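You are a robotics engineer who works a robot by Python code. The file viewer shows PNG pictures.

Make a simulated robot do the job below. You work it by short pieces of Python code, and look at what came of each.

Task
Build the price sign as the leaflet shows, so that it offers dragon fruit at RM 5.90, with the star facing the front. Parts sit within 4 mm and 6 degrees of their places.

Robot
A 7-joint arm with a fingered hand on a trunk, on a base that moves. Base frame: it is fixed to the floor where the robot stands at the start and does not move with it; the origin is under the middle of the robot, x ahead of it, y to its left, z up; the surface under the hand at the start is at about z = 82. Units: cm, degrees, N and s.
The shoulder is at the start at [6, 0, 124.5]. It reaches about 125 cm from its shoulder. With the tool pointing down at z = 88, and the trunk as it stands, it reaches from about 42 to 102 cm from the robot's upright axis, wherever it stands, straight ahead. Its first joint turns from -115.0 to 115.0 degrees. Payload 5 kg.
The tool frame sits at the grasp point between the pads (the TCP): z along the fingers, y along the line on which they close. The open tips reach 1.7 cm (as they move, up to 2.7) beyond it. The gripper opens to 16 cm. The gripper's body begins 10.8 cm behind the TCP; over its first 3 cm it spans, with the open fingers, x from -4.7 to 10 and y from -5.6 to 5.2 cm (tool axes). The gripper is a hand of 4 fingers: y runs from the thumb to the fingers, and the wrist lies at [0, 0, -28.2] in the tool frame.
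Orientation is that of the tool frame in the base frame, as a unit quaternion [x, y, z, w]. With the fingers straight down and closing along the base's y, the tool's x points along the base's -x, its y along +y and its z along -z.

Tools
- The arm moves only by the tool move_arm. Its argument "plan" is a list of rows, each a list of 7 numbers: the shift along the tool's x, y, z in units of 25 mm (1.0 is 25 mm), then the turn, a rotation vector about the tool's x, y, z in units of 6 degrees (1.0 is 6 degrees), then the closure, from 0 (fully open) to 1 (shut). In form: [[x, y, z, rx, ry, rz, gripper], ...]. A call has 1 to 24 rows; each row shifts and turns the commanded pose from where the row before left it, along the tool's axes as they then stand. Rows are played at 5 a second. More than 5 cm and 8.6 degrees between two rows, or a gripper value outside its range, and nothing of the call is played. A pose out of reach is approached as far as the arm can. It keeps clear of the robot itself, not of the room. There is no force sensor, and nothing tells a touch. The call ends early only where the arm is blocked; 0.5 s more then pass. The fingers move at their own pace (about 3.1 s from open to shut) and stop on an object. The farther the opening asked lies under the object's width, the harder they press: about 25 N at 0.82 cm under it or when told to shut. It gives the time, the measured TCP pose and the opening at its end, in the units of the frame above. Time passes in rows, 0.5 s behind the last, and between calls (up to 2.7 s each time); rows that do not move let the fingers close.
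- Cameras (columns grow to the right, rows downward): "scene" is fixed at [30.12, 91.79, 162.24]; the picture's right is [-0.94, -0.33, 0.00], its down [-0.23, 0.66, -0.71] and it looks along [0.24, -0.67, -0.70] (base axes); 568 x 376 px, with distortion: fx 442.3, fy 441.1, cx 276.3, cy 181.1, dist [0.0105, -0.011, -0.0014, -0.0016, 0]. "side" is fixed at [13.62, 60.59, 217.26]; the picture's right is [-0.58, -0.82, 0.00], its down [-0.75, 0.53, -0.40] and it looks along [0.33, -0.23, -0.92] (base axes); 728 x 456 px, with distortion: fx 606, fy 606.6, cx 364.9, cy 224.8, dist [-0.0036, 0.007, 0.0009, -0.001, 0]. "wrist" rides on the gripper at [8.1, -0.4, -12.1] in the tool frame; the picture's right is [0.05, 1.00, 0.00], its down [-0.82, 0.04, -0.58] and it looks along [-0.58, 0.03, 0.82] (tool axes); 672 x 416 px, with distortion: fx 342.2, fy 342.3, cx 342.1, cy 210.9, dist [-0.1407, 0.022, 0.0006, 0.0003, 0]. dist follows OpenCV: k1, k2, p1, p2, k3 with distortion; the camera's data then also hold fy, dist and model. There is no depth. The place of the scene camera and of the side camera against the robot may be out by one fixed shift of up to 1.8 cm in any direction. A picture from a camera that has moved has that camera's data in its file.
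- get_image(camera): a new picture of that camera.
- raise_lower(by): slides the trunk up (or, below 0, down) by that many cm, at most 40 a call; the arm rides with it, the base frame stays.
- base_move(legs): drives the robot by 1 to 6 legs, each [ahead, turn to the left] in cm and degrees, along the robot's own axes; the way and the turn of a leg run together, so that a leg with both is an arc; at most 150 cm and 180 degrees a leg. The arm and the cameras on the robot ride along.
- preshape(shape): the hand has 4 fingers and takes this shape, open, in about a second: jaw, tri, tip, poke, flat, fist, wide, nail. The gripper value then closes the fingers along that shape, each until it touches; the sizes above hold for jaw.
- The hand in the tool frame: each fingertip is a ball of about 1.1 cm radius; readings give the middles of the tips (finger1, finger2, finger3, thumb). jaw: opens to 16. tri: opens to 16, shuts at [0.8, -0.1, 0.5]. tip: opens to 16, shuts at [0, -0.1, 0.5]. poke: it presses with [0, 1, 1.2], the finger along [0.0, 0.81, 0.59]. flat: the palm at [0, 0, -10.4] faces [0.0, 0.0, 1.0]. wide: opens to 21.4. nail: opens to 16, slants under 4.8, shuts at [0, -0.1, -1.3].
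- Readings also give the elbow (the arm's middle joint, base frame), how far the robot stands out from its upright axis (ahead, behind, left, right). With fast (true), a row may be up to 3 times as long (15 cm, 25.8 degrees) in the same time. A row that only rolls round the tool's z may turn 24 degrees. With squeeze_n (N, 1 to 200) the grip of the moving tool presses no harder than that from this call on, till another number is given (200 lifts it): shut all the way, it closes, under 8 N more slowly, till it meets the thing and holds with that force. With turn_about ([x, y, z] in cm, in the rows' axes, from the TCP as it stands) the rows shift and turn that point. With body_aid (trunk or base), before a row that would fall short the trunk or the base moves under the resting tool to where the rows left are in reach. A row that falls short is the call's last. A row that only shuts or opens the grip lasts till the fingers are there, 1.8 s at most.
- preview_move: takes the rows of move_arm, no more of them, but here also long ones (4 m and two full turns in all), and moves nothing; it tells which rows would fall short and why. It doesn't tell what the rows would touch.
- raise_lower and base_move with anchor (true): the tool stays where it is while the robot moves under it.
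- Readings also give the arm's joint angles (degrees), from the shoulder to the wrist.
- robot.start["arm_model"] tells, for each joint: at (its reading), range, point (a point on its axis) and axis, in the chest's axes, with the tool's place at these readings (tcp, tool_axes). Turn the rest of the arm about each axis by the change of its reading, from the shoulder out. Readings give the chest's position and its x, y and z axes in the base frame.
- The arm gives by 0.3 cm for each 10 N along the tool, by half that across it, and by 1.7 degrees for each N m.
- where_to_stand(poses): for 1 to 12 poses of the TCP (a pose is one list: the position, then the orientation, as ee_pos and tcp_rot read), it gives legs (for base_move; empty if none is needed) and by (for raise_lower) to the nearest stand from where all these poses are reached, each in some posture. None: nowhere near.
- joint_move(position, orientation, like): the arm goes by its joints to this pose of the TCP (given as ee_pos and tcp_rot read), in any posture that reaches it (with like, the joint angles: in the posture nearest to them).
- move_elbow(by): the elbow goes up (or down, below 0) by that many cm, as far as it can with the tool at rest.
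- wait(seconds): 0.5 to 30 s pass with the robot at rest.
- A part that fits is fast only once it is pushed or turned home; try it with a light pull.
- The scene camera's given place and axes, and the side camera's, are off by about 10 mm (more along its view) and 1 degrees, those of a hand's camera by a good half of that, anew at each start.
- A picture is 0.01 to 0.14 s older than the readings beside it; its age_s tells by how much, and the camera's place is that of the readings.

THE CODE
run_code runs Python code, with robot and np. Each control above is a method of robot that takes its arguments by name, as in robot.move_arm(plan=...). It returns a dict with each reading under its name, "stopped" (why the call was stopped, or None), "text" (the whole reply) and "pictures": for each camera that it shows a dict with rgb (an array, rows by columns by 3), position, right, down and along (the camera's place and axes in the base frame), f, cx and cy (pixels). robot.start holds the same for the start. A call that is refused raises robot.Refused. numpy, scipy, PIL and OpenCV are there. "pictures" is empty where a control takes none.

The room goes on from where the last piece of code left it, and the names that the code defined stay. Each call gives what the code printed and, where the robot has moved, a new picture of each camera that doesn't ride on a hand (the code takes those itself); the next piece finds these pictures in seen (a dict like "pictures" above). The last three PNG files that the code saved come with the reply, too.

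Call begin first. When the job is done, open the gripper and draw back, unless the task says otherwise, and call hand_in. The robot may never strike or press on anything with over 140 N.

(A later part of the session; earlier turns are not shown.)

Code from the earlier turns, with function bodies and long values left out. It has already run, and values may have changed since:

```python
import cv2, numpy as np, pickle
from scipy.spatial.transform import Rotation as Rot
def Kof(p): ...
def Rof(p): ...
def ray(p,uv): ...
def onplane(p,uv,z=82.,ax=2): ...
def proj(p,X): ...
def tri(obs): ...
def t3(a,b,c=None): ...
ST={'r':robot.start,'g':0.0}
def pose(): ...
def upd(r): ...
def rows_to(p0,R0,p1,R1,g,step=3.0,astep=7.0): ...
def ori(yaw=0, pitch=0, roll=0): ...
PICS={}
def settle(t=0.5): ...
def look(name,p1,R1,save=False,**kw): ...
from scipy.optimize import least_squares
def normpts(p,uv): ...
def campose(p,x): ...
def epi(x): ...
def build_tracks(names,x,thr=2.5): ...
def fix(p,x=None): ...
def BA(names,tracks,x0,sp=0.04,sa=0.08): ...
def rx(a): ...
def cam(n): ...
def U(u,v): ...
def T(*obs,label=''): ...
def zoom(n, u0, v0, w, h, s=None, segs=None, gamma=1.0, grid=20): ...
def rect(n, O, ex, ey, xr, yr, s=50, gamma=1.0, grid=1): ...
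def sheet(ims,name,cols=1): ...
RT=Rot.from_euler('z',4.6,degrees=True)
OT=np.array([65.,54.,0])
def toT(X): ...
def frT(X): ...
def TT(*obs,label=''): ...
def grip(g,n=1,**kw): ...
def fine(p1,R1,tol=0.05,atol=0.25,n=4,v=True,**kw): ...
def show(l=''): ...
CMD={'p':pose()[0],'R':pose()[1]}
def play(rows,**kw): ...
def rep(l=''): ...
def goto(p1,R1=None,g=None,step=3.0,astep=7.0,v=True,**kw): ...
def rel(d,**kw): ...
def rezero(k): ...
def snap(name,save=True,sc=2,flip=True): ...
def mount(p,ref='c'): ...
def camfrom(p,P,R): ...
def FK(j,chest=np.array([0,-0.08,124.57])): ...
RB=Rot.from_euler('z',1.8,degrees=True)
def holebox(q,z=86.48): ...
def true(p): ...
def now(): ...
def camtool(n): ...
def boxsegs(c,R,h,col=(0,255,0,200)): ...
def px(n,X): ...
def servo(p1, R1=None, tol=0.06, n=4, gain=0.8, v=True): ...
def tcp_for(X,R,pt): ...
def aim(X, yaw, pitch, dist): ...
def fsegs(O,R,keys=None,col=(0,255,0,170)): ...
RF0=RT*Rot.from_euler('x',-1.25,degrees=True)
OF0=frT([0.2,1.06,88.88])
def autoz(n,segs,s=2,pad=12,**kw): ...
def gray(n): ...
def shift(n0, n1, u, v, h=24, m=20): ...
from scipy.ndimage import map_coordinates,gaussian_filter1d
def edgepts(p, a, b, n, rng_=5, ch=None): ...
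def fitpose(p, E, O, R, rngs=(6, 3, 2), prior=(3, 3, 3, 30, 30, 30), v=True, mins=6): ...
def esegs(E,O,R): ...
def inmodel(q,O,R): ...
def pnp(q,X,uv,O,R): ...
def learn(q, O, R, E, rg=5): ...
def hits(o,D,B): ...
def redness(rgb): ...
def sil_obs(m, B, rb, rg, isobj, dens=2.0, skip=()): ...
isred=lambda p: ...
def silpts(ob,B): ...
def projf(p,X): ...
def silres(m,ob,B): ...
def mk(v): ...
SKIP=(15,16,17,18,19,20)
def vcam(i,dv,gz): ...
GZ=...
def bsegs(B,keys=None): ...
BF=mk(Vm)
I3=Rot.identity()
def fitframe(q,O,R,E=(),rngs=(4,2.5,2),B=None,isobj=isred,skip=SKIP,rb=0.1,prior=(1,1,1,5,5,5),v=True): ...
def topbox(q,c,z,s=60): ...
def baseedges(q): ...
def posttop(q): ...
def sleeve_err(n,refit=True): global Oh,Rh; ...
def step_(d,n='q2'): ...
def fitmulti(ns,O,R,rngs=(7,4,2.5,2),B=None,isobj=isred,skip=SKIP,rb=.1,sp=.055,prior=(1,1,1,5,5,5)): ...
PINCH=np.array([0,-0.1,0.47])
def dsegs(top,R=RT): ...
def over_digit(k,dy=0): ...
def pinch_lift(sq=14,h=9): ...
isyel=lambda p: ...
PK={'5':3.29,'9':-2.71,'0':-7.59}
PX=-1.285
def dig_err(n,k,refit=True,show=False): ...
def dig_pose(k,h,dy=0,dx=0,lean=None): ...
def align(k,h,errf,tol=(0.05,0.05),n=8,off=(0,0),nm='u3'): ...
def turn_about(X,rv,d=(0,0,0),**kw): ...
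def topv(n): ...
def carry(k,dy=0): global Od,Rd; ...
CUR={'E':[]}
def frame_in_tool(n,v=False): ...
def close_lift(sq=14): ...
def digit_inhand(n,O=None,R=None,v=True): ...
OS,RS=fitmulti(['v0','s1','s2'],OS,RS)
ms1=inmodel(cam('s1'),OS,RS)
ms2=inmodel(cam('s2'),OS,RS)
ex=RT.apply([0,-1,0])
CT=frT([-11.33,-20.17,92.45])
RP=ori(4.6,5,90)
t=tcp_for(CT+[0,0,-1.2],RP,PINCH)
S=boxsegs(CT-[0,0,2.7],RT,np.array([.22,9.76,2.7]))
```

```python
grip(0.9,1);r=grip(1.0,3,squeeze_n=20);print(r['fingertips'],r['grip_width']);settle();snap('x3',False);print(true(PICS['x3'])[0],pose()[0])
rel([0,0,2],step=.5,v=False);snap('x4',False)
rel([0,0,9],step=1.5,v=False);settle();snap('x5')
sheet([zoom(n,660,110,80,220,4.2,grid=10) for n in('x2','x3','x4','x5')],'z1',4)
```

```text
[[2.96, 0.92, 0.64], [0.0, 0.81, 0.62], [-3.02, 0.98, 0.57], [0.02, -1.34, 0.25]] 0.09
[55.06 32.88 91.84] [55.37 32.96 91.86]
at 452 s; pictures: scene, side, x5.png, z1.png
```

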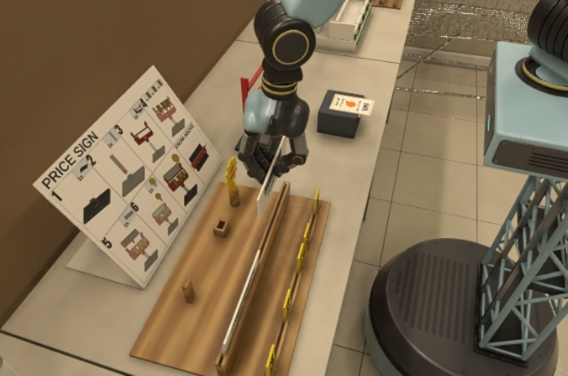

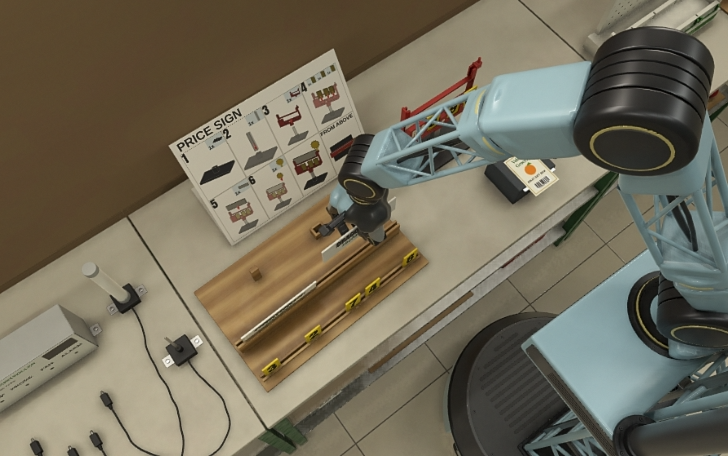

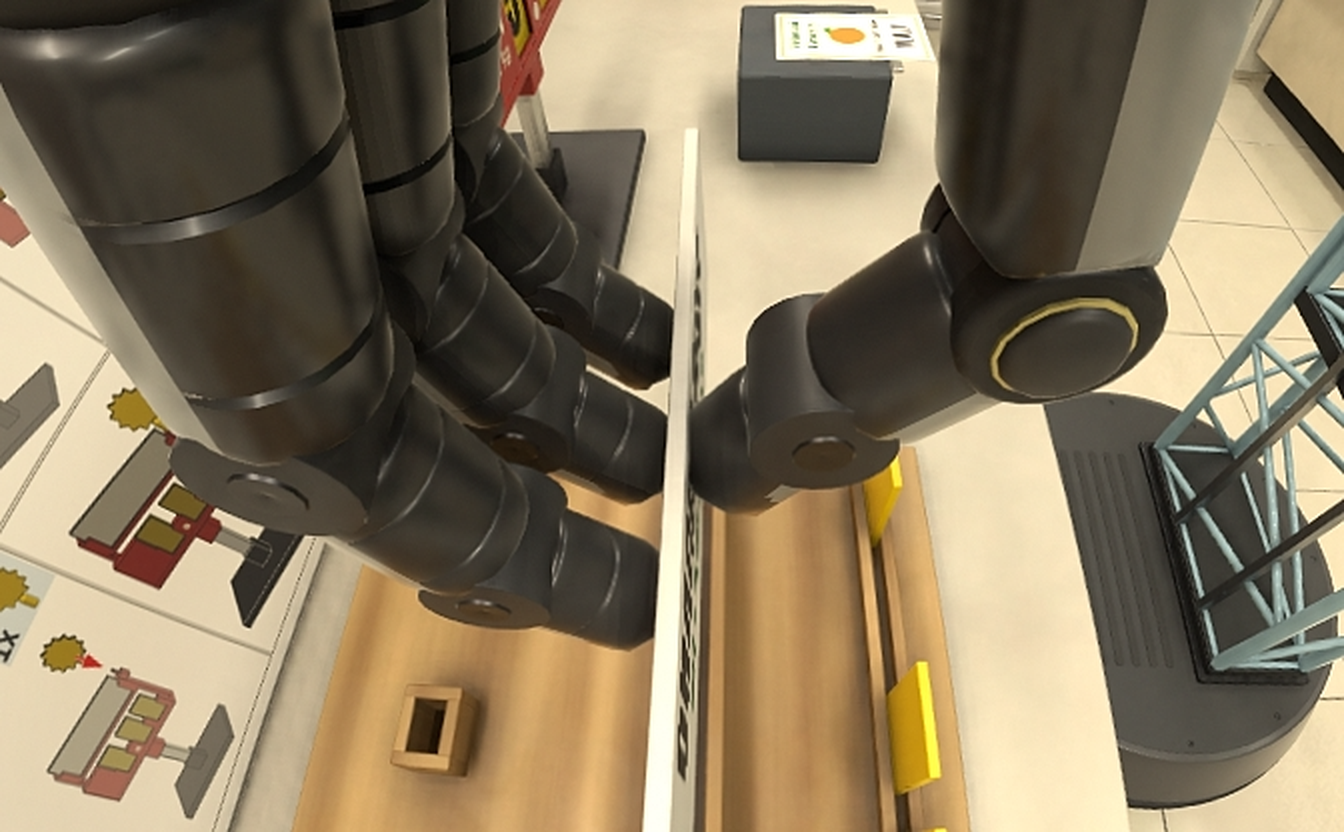

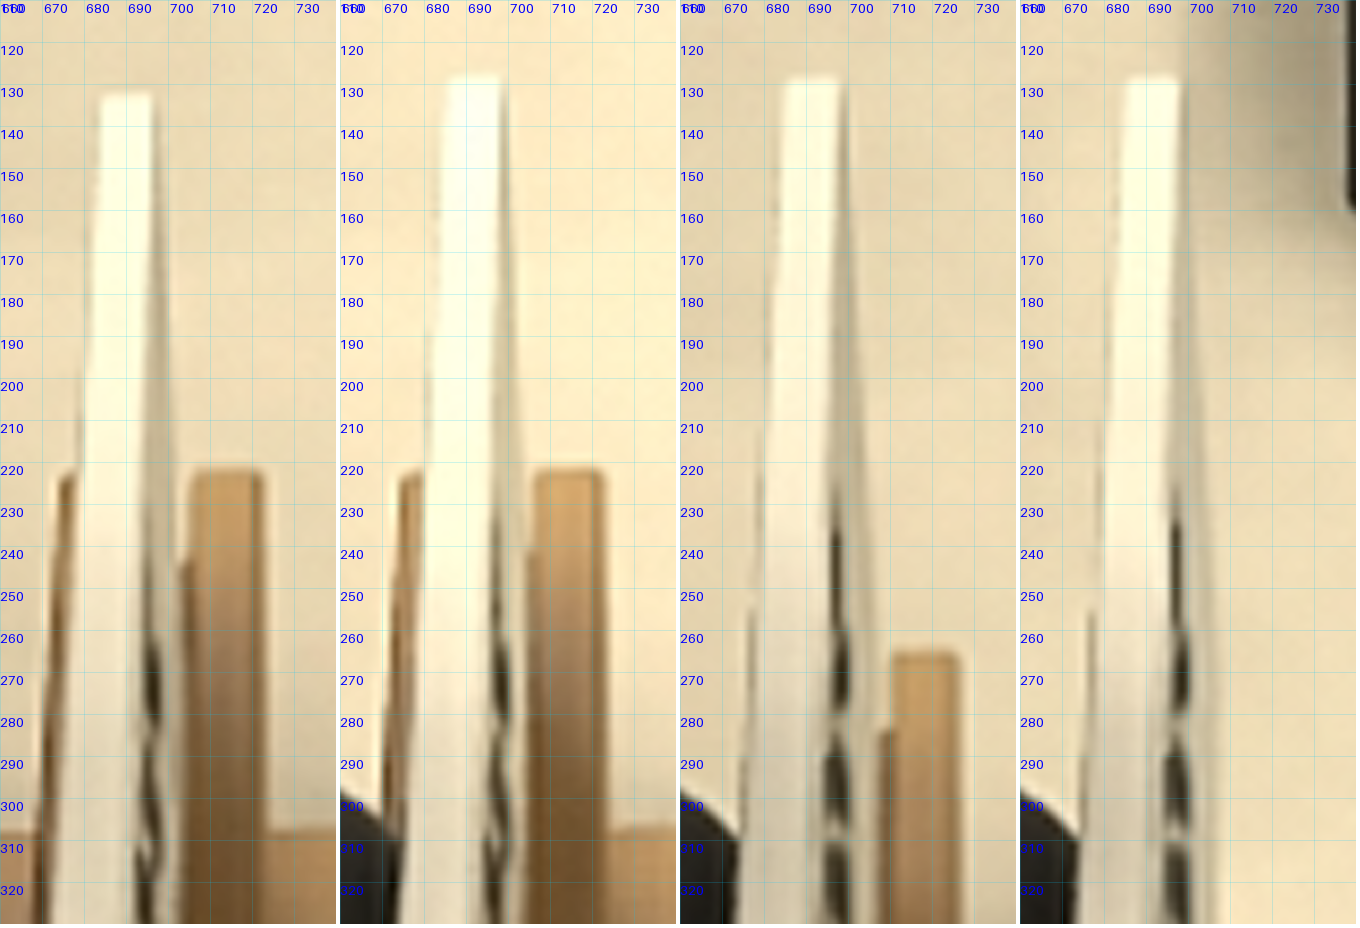

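```python
goto([52.5,15.5,102],RP,v=False);settle();snap('x6')
# card pose just before closing (x2), from the rail as known: camera moved sideways to agree with the picture
P2=0.5*(true(PICS['x2'])[0]+PICS['x2']['tcp']);P2[0]=55.36
R2=true(PICS['x2'])[1];q=camfrom(PICS['x2'],P2,R2);print(P2)
print('far top',toT(onplane(q,U(690,132),92.45)))
mT=inmodel(q,OT,RT)
a=onplane(mT,U(714,221.5),-31.4,1);print('rail top end',a,'floor end',onplane(mT,U(704,243),-31.4,1))
TT(('w1',907,586),('w3',603,780),('x2',722,221.5),label='rail top front end')
sheet([zoom('x6',660,110,80,260,4.2,grid=10),zoom('x6',620,480,110,352,3,grid=20)],'z1',4)
```

```text
[55.36 32.91 91.86]
far top [-11.25 -30.12  92.45]
rail top end [-11.83 -31.4   88.15] floor end [-11.46 -31.4   87.2 ]
rail top front end [55.54 21.31 87.92] tray [-12.05 -31.83  87.92] res [3.5 2.6 5.1]
at 454 s; pictures: scene, side, x6.png, z1.png
```

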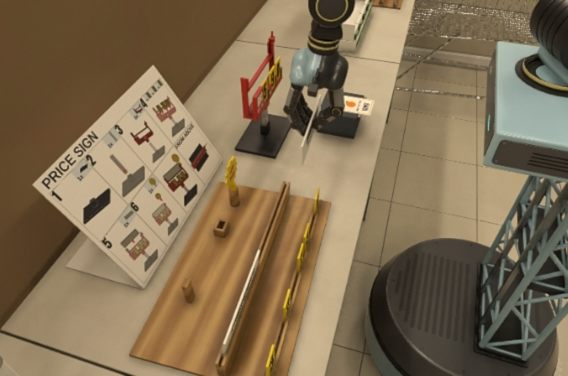

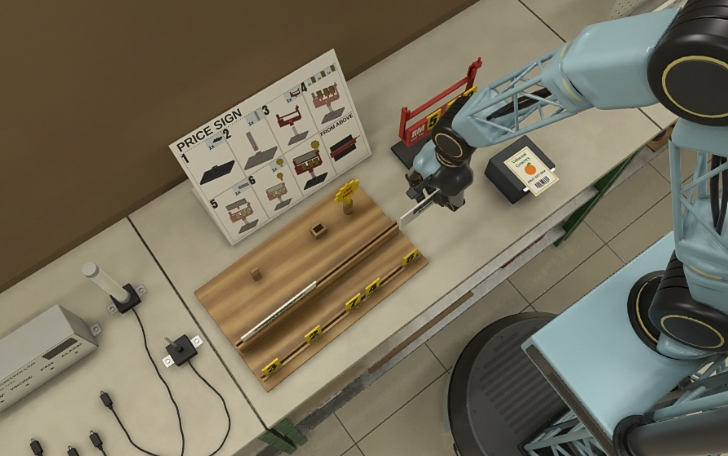

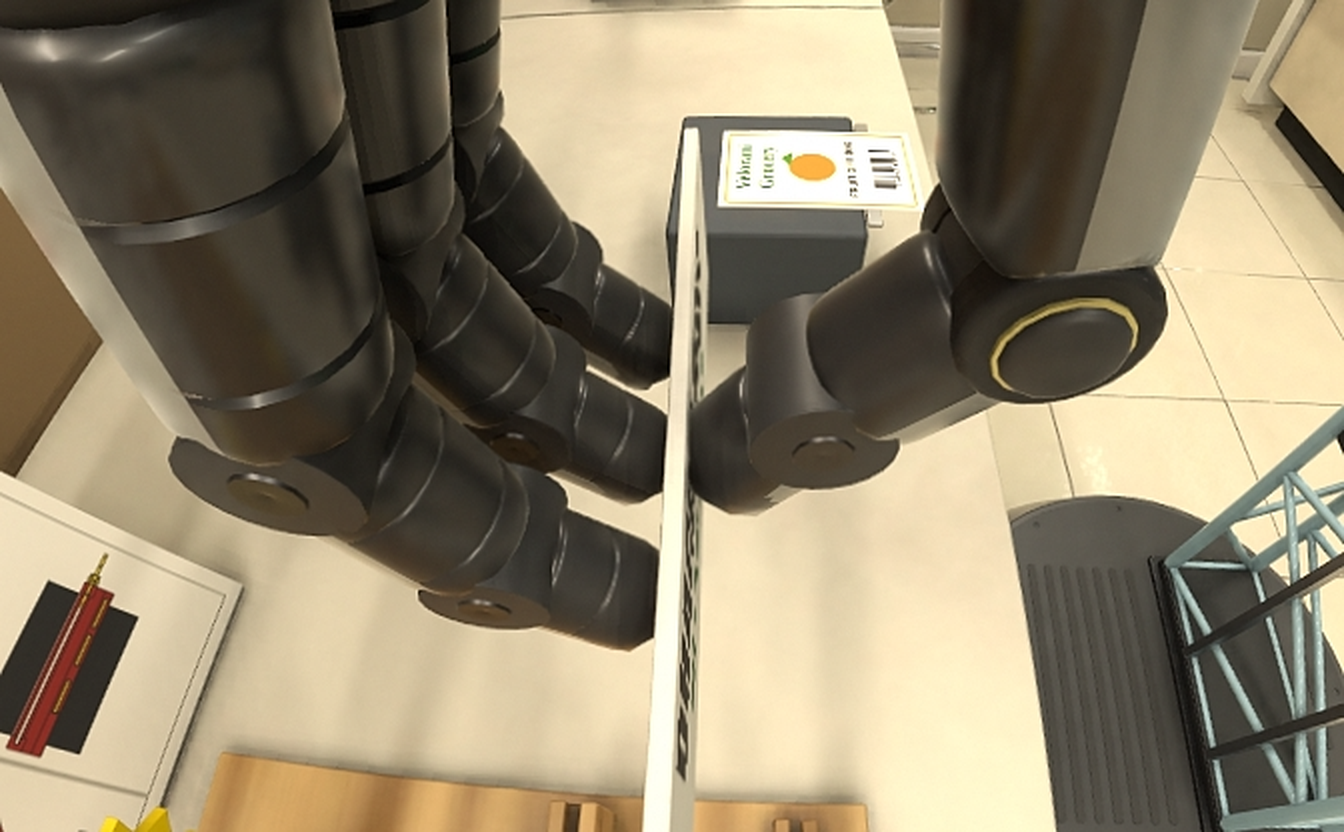

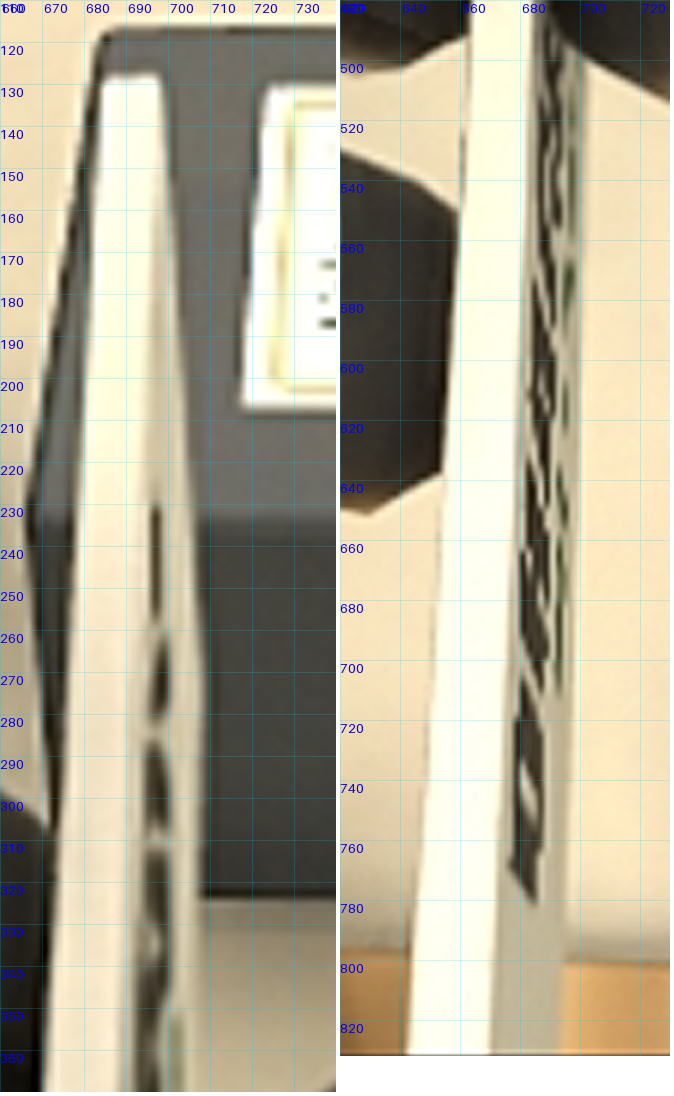

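```python
HC=5.45;LC=9.76
EC=[((.2,-9.3,HC),(.2,-4.5,HC),6),((.2,-2.5,HC),(.2,6.3,HC),10),((-.2,-9.3,HC),(-.2,6.3,HC),12),((-.2,-9.76,.6),(-.2,-9.76,4.5),6),((-.2,-9.3,0),(-.2,-7.5,0),4),((-.2,1,0),(-.2,6,0),8),((-.08,-LC,HC),(.08,-LC,HC),3)]
def darkend(n,u0,u1,v0,v1,last):
    p=PICS[n];g=p['rgb'].astype(float).mean(2);vs=np.arange(v0,v1,.25);us=np.arange(u0,u1,.5)
    pr=np.array([map_coordinates(g,[np.full(len(us),415.5-v/2),671.5-us/2],order=1).min() for v in vs]);th=(pr.min()+pr.max())/2;i=np.where(pr<th)[0]
    return vs[i[-1] if last else i[0]]
for n in('x2','x3','x6'):print(n,darkend(n,672,690,755,800,True),darkend(n,690,699,215,248,False))
Rc=R2.inv()*RT;Oc=R2.inv().apply(frT([-11.3,-20.2,92.45-HC])-P2)
qc=camtool('x6');mc=inmodel(camtool('x2'),Oc,Rc)
print('x2 model px',px(mc,[[-.2,6.26,HC-2.6],[-.2,-6.27,HC-.5],[0,-LC,HC]]))
def card_fit(n,O,R,dark=True,v=True,prior=(.3,.3,.15,1,3,2)):
    q=camtool(n);z=np.zeros(6);mz=lambda z:inmodel(q,O+R.apply(z[:3]),R*Rot.from_rotvec(np.radians(z[3:])))
    vD=darkend(n,672,690,755,800,True)
    for rg in(3,2,1.5):
        eo=[(np.array(e[0])+(np.array(e[1])-np.array(e[0]))*t,uv,nn,k) for k,e in enumerate(EC) for t,uv,nn,g,s_ in edgepts(mz(z),np.array(e[0],float),np.array(e[1],float),e[2],rg) if g>4]
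        X=np.array([e[0] for e in eo]);UV=np.array([e[1] for e in eo]);NN=np.array([e[2] for e in eo]);K_=np.array([e[3] for e in eo])
        res=lambda z:((projf(mz(z),X)-UV)*NN).sum(1)
        def f(z):
            r=res(z)/.4;return np.r_[r/(1+r**2)**.3,(px(mz(z),[[-.2,YD,HC-2.55]])[0,1]-vD)/1.0,z/np.array(prior)]
        z=least_squares(f,z).x
    if v:print('card',z,{int(k):round(float(np.median(res(z)[K_==k])),1) for k in np.unique(K_)})
    return O+R.apply(z[:3]),R*Rot.from_rotvec(np.radians(z[3:]))
YD=6.24
card_fit('x2',Oc,Rc)
Od,Rd=card_fit('x6',Oc,Rc);print(Od,np.degrees((Rc.inv()*Rd).as_rotvec()))
BCd=np.array([((-.2,-LC,0),(.2,LC,HC))])
m=inmodel(qc,Od,Rd);sheet([zoom(m,660,110,80,260,4,grid=0,segs=bsegs(BCd,(0,))),zoom(m,620,480,110,352,3,grid=0,segs=bsegs(BCd,(0,)))],'z1',4)
```

```text
x2 776.75 241.25
x3 779.25 233.75
x6 779.75 230.5
x2 model px [[686.82 791.9 ]
 [697.61 228.86]
 [691.73 135.1 ]]
card [ 0.06 -0.18  0.06  0.76 -0.06 -0.15] {0: 0.2, 1: -0.1, 2: 0.2, 3: 0.1, 4: -0.0, 5: 0.0, 6: -0.0}
card [-0.06 -0.19  0.08 -0.26  1.06 -0.19] {0: -0.1, 1: -0.1, 2: 0.4, 3: 0.1, 4: 0.2, 5: -0.1, 6: -0.0}
[-0.15 -0.48  4.76] [-0.26  1.06 -0.19]
at 454 s; pictures: z1.png
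```

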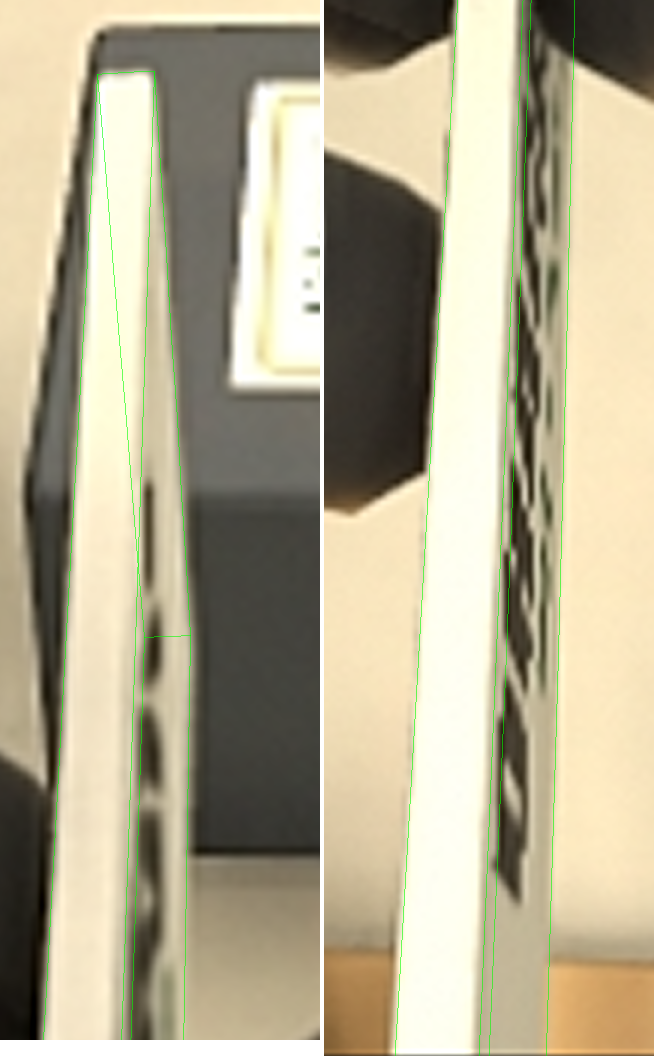

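```python
CX=1.205;ZL=10.94
DIGB=np.array([((PX-.3,y-2.1,.8),(PX+.3,y+2.1,6.9)) for y in PK.values()])
def frame_occ(n,occ,v=False,E=()):
    P_,R_=true(PICS[n]);P_=0.5*(P_+PICS[n]['tcp']);q=camtool(n);B=np.concatenate([BF,DIGB,occ]) if len(occ) else np.concatenate([BF,DIGB])
    return fitframe(q,R_.inv().apply(OS-P_),R_.inv()*RS,E,rngs=(7,4,2.5,2),B=B,skip=SKIP+tuple(range(len(BF),len(B))),prior=(.2,.1,.1,.4,.4,.4),v=v)
def card_err(n,k=None,show=False):
    P_,R_=true(PICS[n]);c=RS.inv().apply(P_+R_.apply(Od)-OS)
    occ=np.array([(c+[-.35,-LC,0],c+[.35,LC,HC])])
    Of,Rf=frame_occ(n,occ,show);f=lambda X:Rf.inv().apply(Od+Rd.apply(X)-Of)-[CX,0,ZL]
    O_,R_2=card_fit(n,Od,Rd,v=False,prior=(.2,.2,.1,1,2,1))
    e=f([0,0,0]);print(n,'mid',e,'far',f([0,-LC,0])+[0,LC,0],'near',f([0,LC,0])-[0,LC,0],'tilt',np.degrees((Rf.inv()*Rd).as_rotvec()),'slip',Rd.inv().apply(O_-Od),np.degrees((Rd.inv()*R_2).as_rotvec()),'lag',round(0.5*(P_[2]+pose()[0][2])-CMD['p'][2],2))
    CUR['Rrel']=Rf.inv()*Rd;CUR['F']=(Of,Rf)
    if show:
        S=[(Of+Rf.apply(a),Of+Rf.apply(b),c) for a,b,c in bsegs(BF,(6,8,11,12,13,3,1))]+[(Od+Rd.apply(a),Od+Rd.apply(b),(0,80,255,200)) for a,b,c in bsegs(BCd,(0,))]
        sheet([zoom(camtool(n),580,100,260,732,1.5,segs=S,grid=0,gamma=.9),zoom(camtool(n),650,190,100,200,5.5,grid=10,gamma=.8)],'z1',2)
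    return e
def card_pose(h):
    R=RS*Rd.inv();return tcp_for(OS+RS.apply([CX,0,ZL+h]),R,Od),R
t,R=card_pose(5);print(t)
goto([53,14,t[2]+1],R,v=False);goto(t,R,step=2,v=False)
t,R=card_pose(1.3);goto(t,R,step=1,v=False);settle();snap('y1');e=card_err('y1',show=True)
```

```text
[ 71.1    0.39 116.01]
fit [-0.03  0.01 -0.01 -0.03 -0.19 -0.24] n 50 0 mad 0.1 sd [0.02 0.09 0.1  0.4  0.16 0.1 ]
y1 mid [-0.06 -0.24  1.44] far [-0.04 -0.24  1.48] near [-0.07 -0.24  1.4 ] tilt [-0.24  0.    0.1 ] slip [-0.02  0.04  0.04] [0.66 0.33 0.35] lag 0.13
at 460 s; pictures: scene, side, y1.png, z1.png
```

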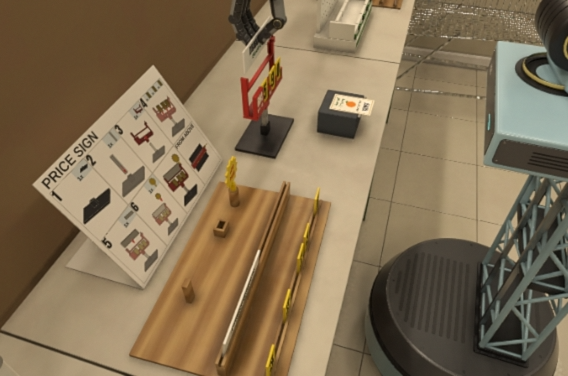

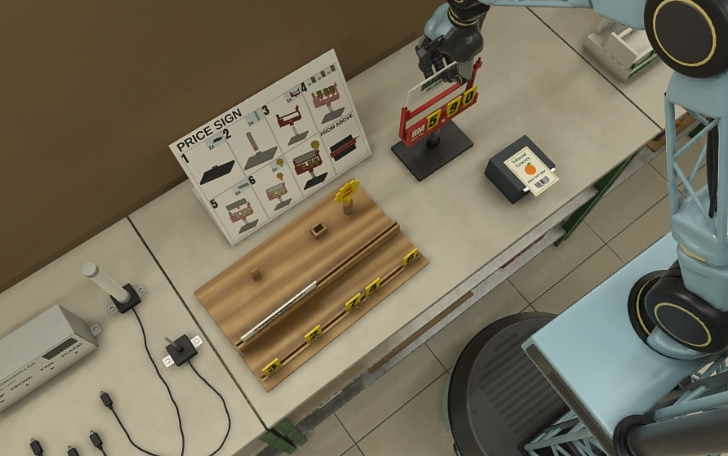

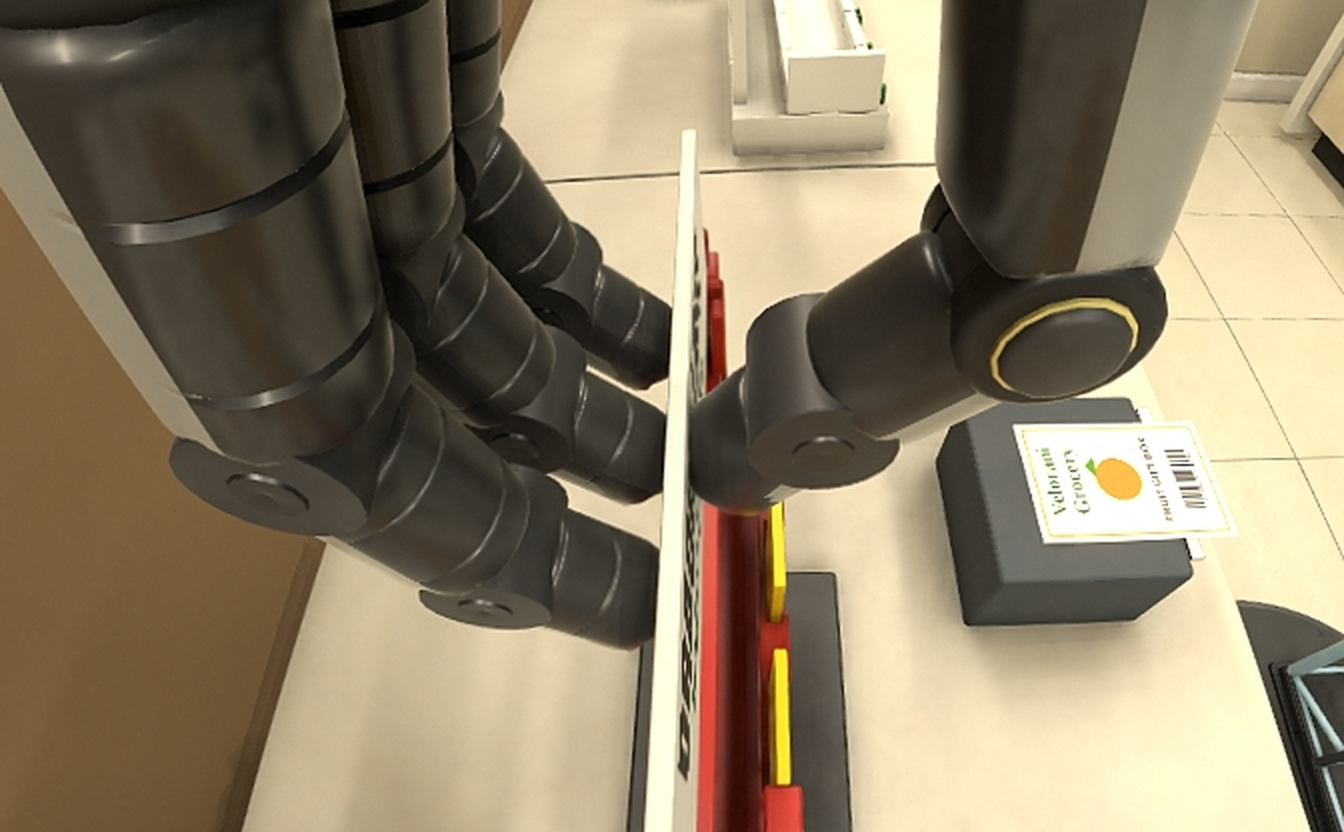

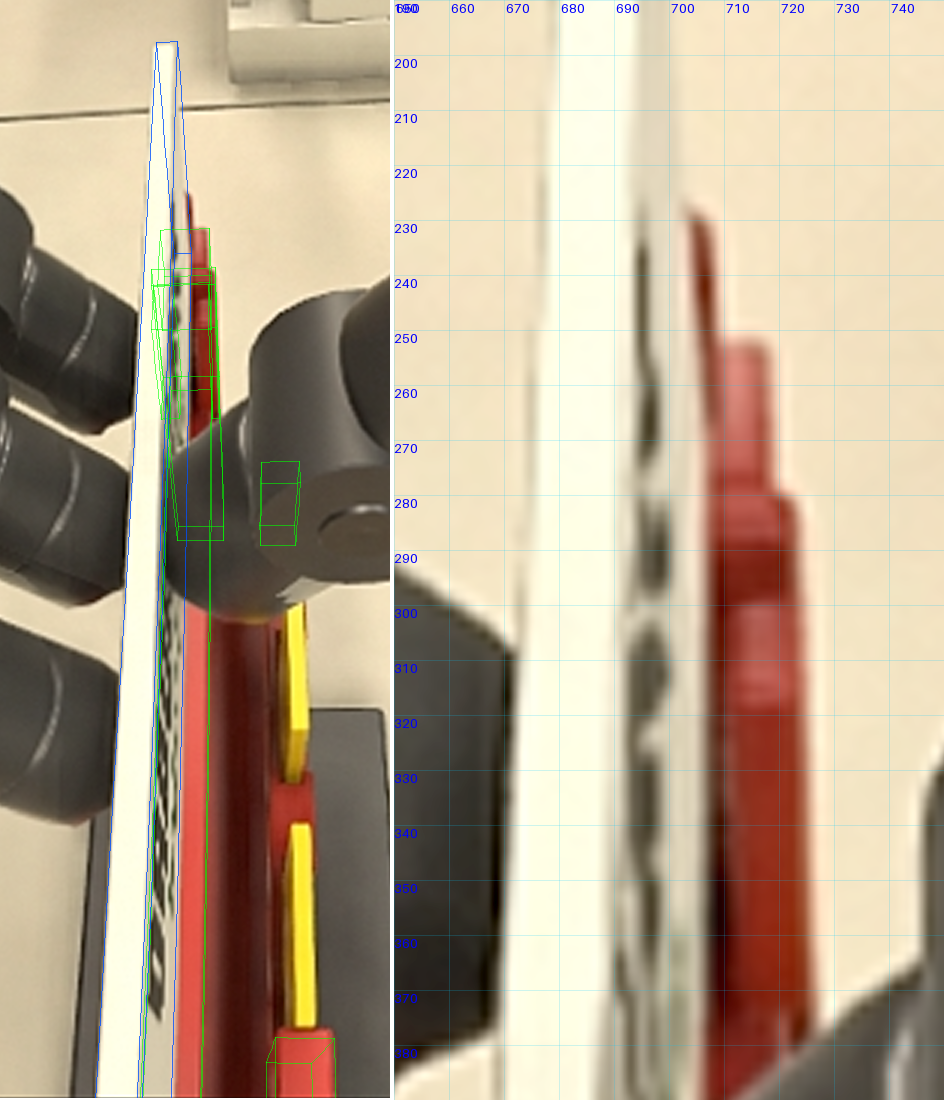

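```python
EY0=[((-0.95,5.41,6.69),(-1.6,5.41,6.69),4),((0.7,-11.78,11.53),(0.9,-11.78,11.53),3),((0.68,-1,7.45),(0.68,6.5,7.45),10)]
res_=[]
for n,O_,R_ in(('r1',np.array([69.91,0.1,95.29]),RB*Rot.from_rotvec(np.radians([-.38,.16,-.35]))),('l1',OF0,RF0*Rot.from_rotvec(np.radians(GZ[3:])))):
    q=cam(n);O_,R_=fitframe(q,O_,R_,(),prior=(.1,.05,.05,.1,.1,.1));m=inmodel(q,O_,R_);res_.append(learn(m,np.zeros(3),I3,EY0,2.5))
    for a,b in(((1.0,-9.88,11.47),(1.4,-9.88,11.47)),): learn(m,np.zeros(3),I3,[(a,b,3)],2.5)
EY=[((a[0]+b[0])/2,(a[1]+b[1])/2,a[2]) for a,b in zip(*res_)];EY=EY+EY[:2]
def card_err(n,k=None,show=False):
    global Od,Rd
    O_,R_2=card_fit(n,Od,Rd,v=show,prior=(.2,.2,.03,1,2,1));sl=Rd.inv().apply(O_-Od),np.degrees((Rd.inv()*R_2).as_rotvec())
    if CUR.get('refit'):Od,Rd=O_,R_2
    P_,R_=true(PICS[n]);c=RS.inv().apply(P_+R_.apply(Od)-OS)
    occ=np.array([(c+[-.35,-LC,0],c+[.35,LC,HC])])
    Of,Rf=frame_occ(n,occ,show,EY);f=lambda X:Rf.inv().apply(Od+Rd.apply(X)-Of)-[CX,0,ZL]
    e=f([0,0,0]);print(n,'mid',e,'far',f([0,-LC,0])+[0,LC,0],'near',f([0,LC,0])-[0,LC,0],'tilt',np.degrees((Rf.inv()*Rd).as_rotvec()),'slip',*sl,'lag',round(0.5*(P_[2]+pose()[0][2])-CMD['p'][2],2))
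    CUR['Rrel']=Rf.inv()*Rd;CUR['F']=(Of,Rf)
    if show:
        S=[(Of+Rf.apply(a),Of+Rf.apply(b),c) for a,b,c in bsegs(BF,(6,8,11,13,1))]+[(Od+Rd.apply(a),Od+Rd.apply(b),(0,80,255,200)) for a,b,c in bsegs(BCd,(0,))]
        sheet([zoom(camtool(n),620,500,220,332,3,segs=S,grid=0,gamma=.9),zoom(camtool(n),660,110,80,260,4.2,segs=S,grid=0,gamma=.8),zoom(camtool(n),660,110,80,260,4.2,grid=10,gamma=.8)],'z1',3)
    return e
CUR['refit']=True;e=card_err('y1',show=True)
sheet([zoom('r1',590,140,110,200,4.5,grid=10,gamma=.7),zoom('l1',560,50,110,220,4.1,grid=10,gamma=.7)],'z2',2)
```

```text
fit [ 0.01  0.    0.01  0.04 -0.06  0.03] n 255 0 mad 0.2 sd [0.   0.03 0.03 0.09 0.05 0.03]
-0.07 0.09 0.05 
0.12 
fit [-0.11  0.01  0.01 -0.    0.02 -0.08] n 222 0 mad 0.21 sd [0.   0.03 0.02 0.09 0.05 0.03]
-0.04 0.07 0.03 
-0.04 
card [-0.02  0.02  0.01  0.44  0.34  0.33] {0: 0.3, 1: -0.2, 2: 0.4, 3: 0.2, 4: 0.0, 5: 0.0, 6: -0.0}
fit [-0.02 -0.1   0.02  0.   -0.32 -0.15] n 50 23 mad 0.12 sd [0.02 0.04 0.05 0.3  0.14 0.05]
y1 mid [-0.06 -0.11  1.41] far [ 0.   -0.11  1.38] near [-0.12 -0.11  1.44] tilt [0.18 0.47 0.35] slip [-0.02  0.02  0.01] [0.44 0.34 0.33] lag 0.13
at 460 s; pictures: z1.png, z2.png
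```

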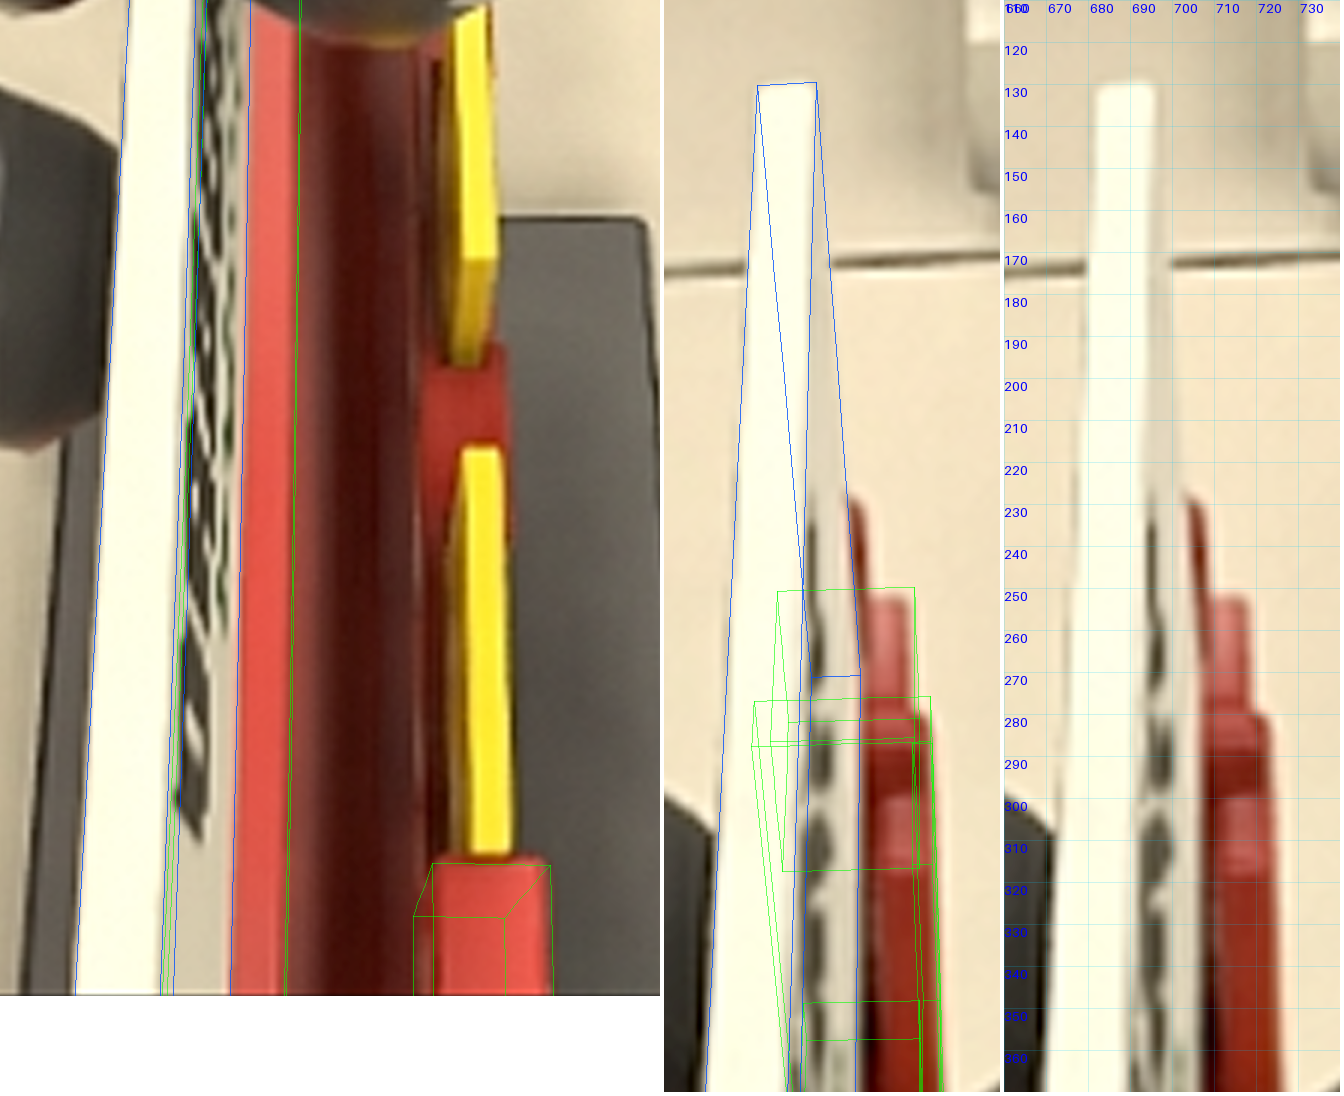

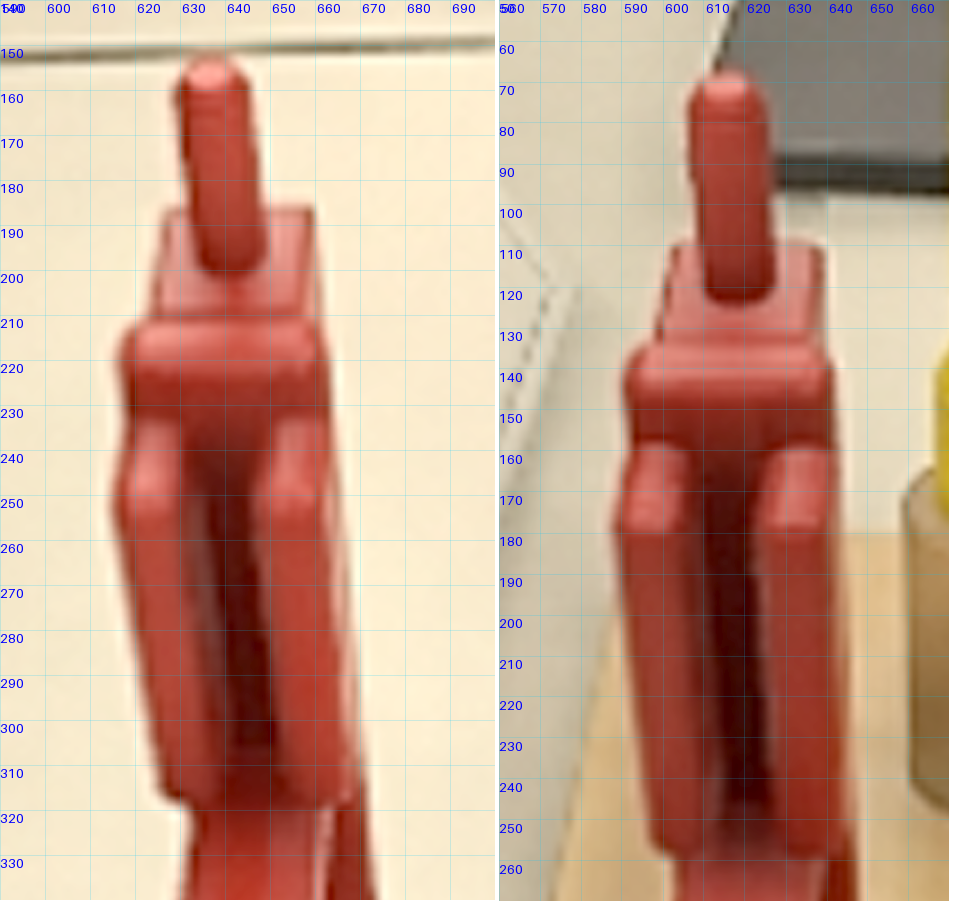

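```python
Cw=CMD['p']+CMD['R'].apply(Od)
turn_about(Cw,RS.apply([-0.1,-0.3,-0.33]),(0.05,0.1,-0.55),step=.25)
print(align(None,0.75,card_err,tol=(0.06,0.05),n=6,nm='y2'))
rel([0,0,-0.45],step=.15,v=False);snap('y3',False);e=card_err('y3',show=True)
```

```text
y2 mid [-0.07  0.13  0.83] far [-0.09  0.13  0.78] near [-0.06  0.13  0.88] tilt [ 0.31  0.26 -0.08] slip [-0.    0.    0.01] [ 0.06  0.01 -0.01] lag 0.02
y2 mid [-0.02 -0.06  0.83] far [-0.04 -0.06  0.81] near [ 0.   -0.06  0.85] tilt [ 0.12  0.21 -0.14] slip [0.   0.   0.01] [-0.01 -0.05 -0.01] lag 0.13
y2 mid [ 0.   -0.05  0.8 ] far [-0.02 -0.05  0.77] near [ 0.02 -0.05  0.82] tilt [ 0.15  0.36 -0.11] slip [-0.    0.01  0.01] [0.09 0.04 0.02] lag 0.14
True
card [ 0.    0.    0.01  0.06 -0.02  0.01] {0: 0.3, 1: -0.2, 2: 0.2, 3: 0.1, 4: -0.0, 5: 0.0, 6: -0.0}
fit [ 0.09 -0.14  0.07 -0.05 -0.19 -0.01] n 53 24 mad 0.17 sd [0.02 0.04 0.05 0.3  0.14 0.05]
y3 mid [ 0.05 -0.01  0.32] far [ 0.03 -0.01  0.25] near [ 0.07 -0.01  0.38] tilt [ 0.37  0.27 -0.14] slip [0.   0.   0.01] [ 0.06 -0.02  0.01] lag 0.17
at 463 s; pictures: scene, side, z1.png
```

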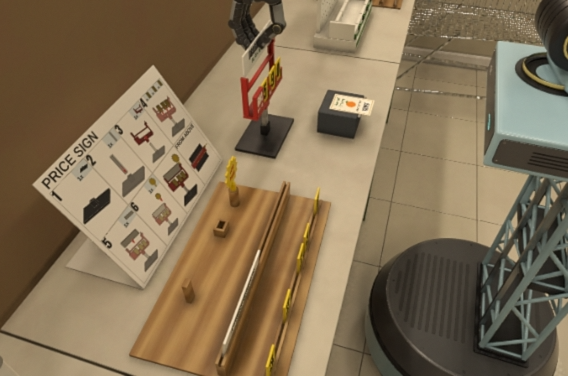

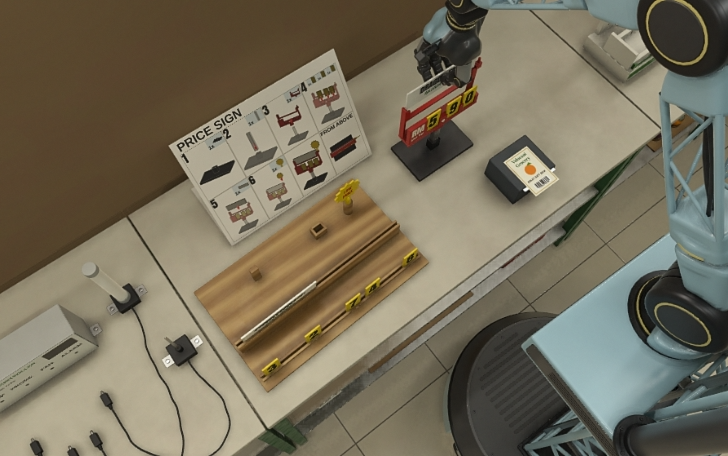

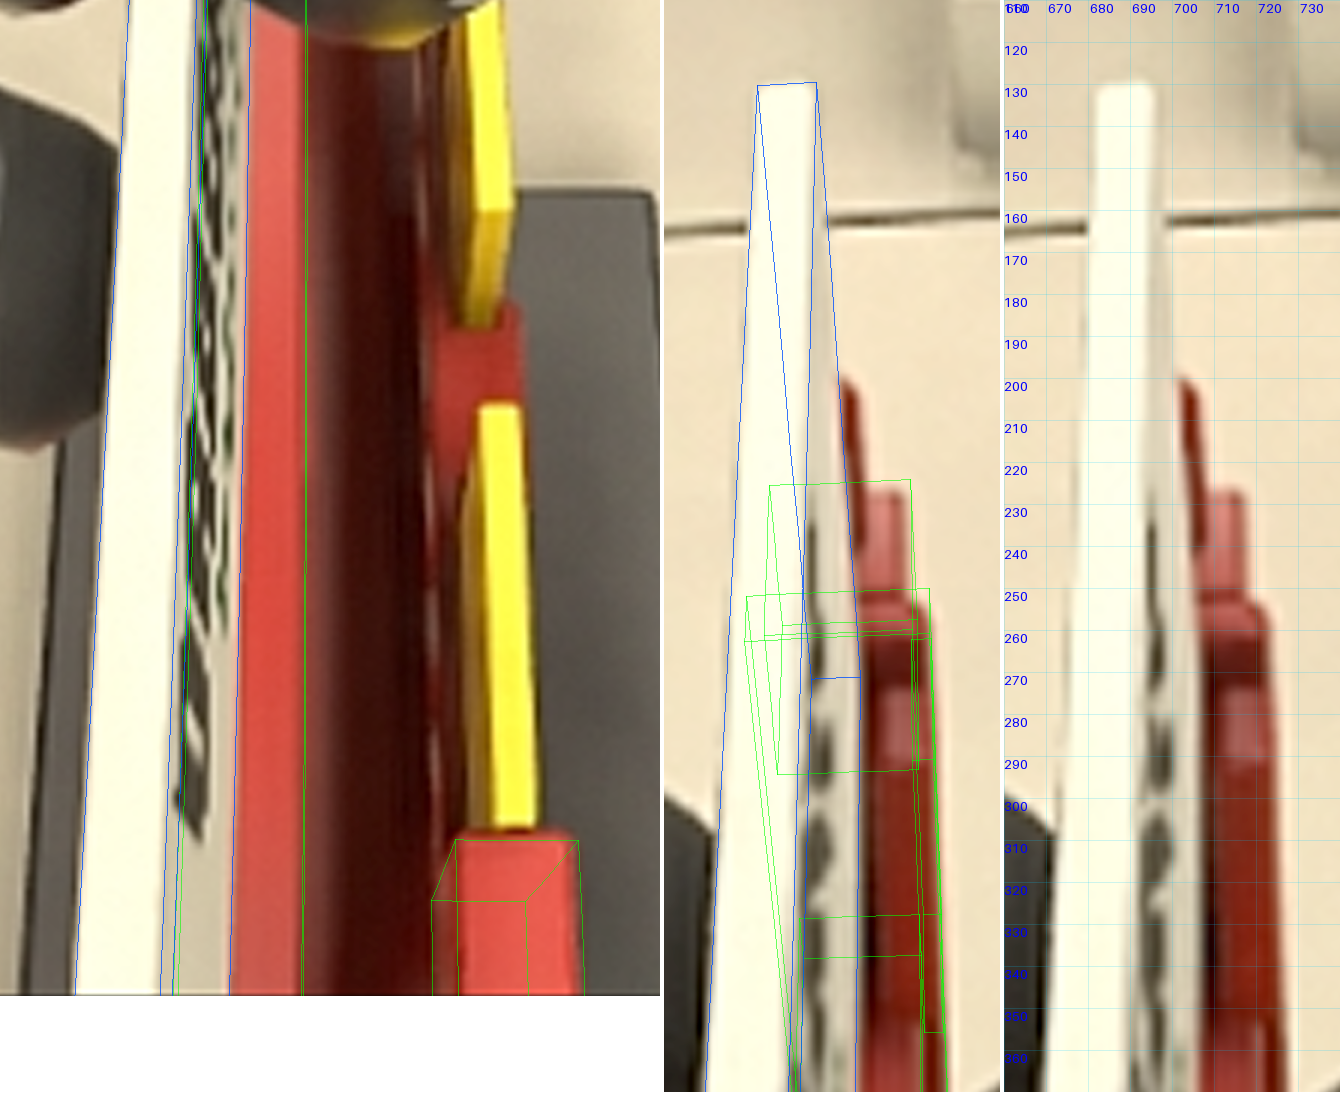

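```python
CUR['refit']=False;card_err('y3')
def frame_world(n):
    P_,R_=true(PICS[n]);Of,Rf=CUR['F'];return np.degrees((RS.inv()*R_*Rf).as_rotvec())
for d in((-0.04,0,-0.25),(0,0,-0.25),(0,0,-0.25),(0,0,-0.3)):
    rel(d,step=.13,v=False);snap('y4',False);e=card_err('y4');print('   frame',frame_world('y4'),'far-top shift',shift('y3','y4',689,135,14,12)[0])
    if np.abs(shift('y3','y4',689,135,14,12)[0]).max()>2.5:break
card_err('y4',show=True)
```

```text
y3 mid [ 0.05 -0.01  0.32] far [ 0.03 -0.01  0.25] near [ 0.07 -0.01  0.38] tilt [ 0.37  0.27 -0.14] slip [-0.    0.    0.01] [ 0.02 -0.    0.  ] lag 0.17
y4 mid [-0.01 -0.02  0.18] far [-0.04 -0.02  0.08] near [ 0.02 -0.02  0.29] tilt [ 0.6   0.35 -0.17] slip [-0.  0.  0.] [ 0.04  0.02 -0.01] lag 0.28
   frame [-0.31 -0.28 -0.03] far-top shift [-0. -0.]
y4 mid [-0.02 -0.02 -0.21] far [-0.07 -0.02 -0.28] near [ 0.04 -0.02 -0.14] tilt [ 0.42  0.29 -0.33] slip [-0.    0.    0.01] [0.03 0.04 0.  ] lag 0.07
   frame [-0.   -0.2   0.13] far-top shift [-0. -0.]
y4 mid [-0.01 -0.01 -0.41] far [-0.03 -0.01 -0.43] near [ 0.   -0.01 -0.38] tilt [ 0.15  0.34 -0.1 ] slip [-0.  0.  0.] [0.04 0.03 0.02] lag 0.15
   frame [ 0.21 -0.23 -0.15] far-top shift [-0.    0.25]
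y4 mid [-0.02  0.06 -0.54] far [-0.    0.06 -0.62] near [-0.03  0.06 -0.45] tilt [0.51 0.25 0.09] slip [-0.  0.  0.] [0.01 0.04 0.01] lag 0.29
   frame [-0.12 -0.13 -0.21] far-top shift [-0.   -0.25]
card [-0.    0.    0.    0.01  0.04  0.01] {0: 0.3, 1: -0.1, 2: -0.2, 3: 0.1, 4: -0.0, 5: 0.1, 6: 0.0}
fit [-0.04 -0.   -0.01 -0.12 -0.13 -0.21] n 56 22 mad 0.12 sd [0.02 0.04 0.04 0.27 0.12 0.04]
y4 mid [-0.02  0.06 -0.54] far [-0.    0.06 -0.62] near [-0.03  0.06 -0.45] tilt [0.51 0.25 0.09] slip [-0.  0.  0.] [0.01 0.04 0.01] lag 0.29
at 466 s; pictures: scene, side, z1.png
```

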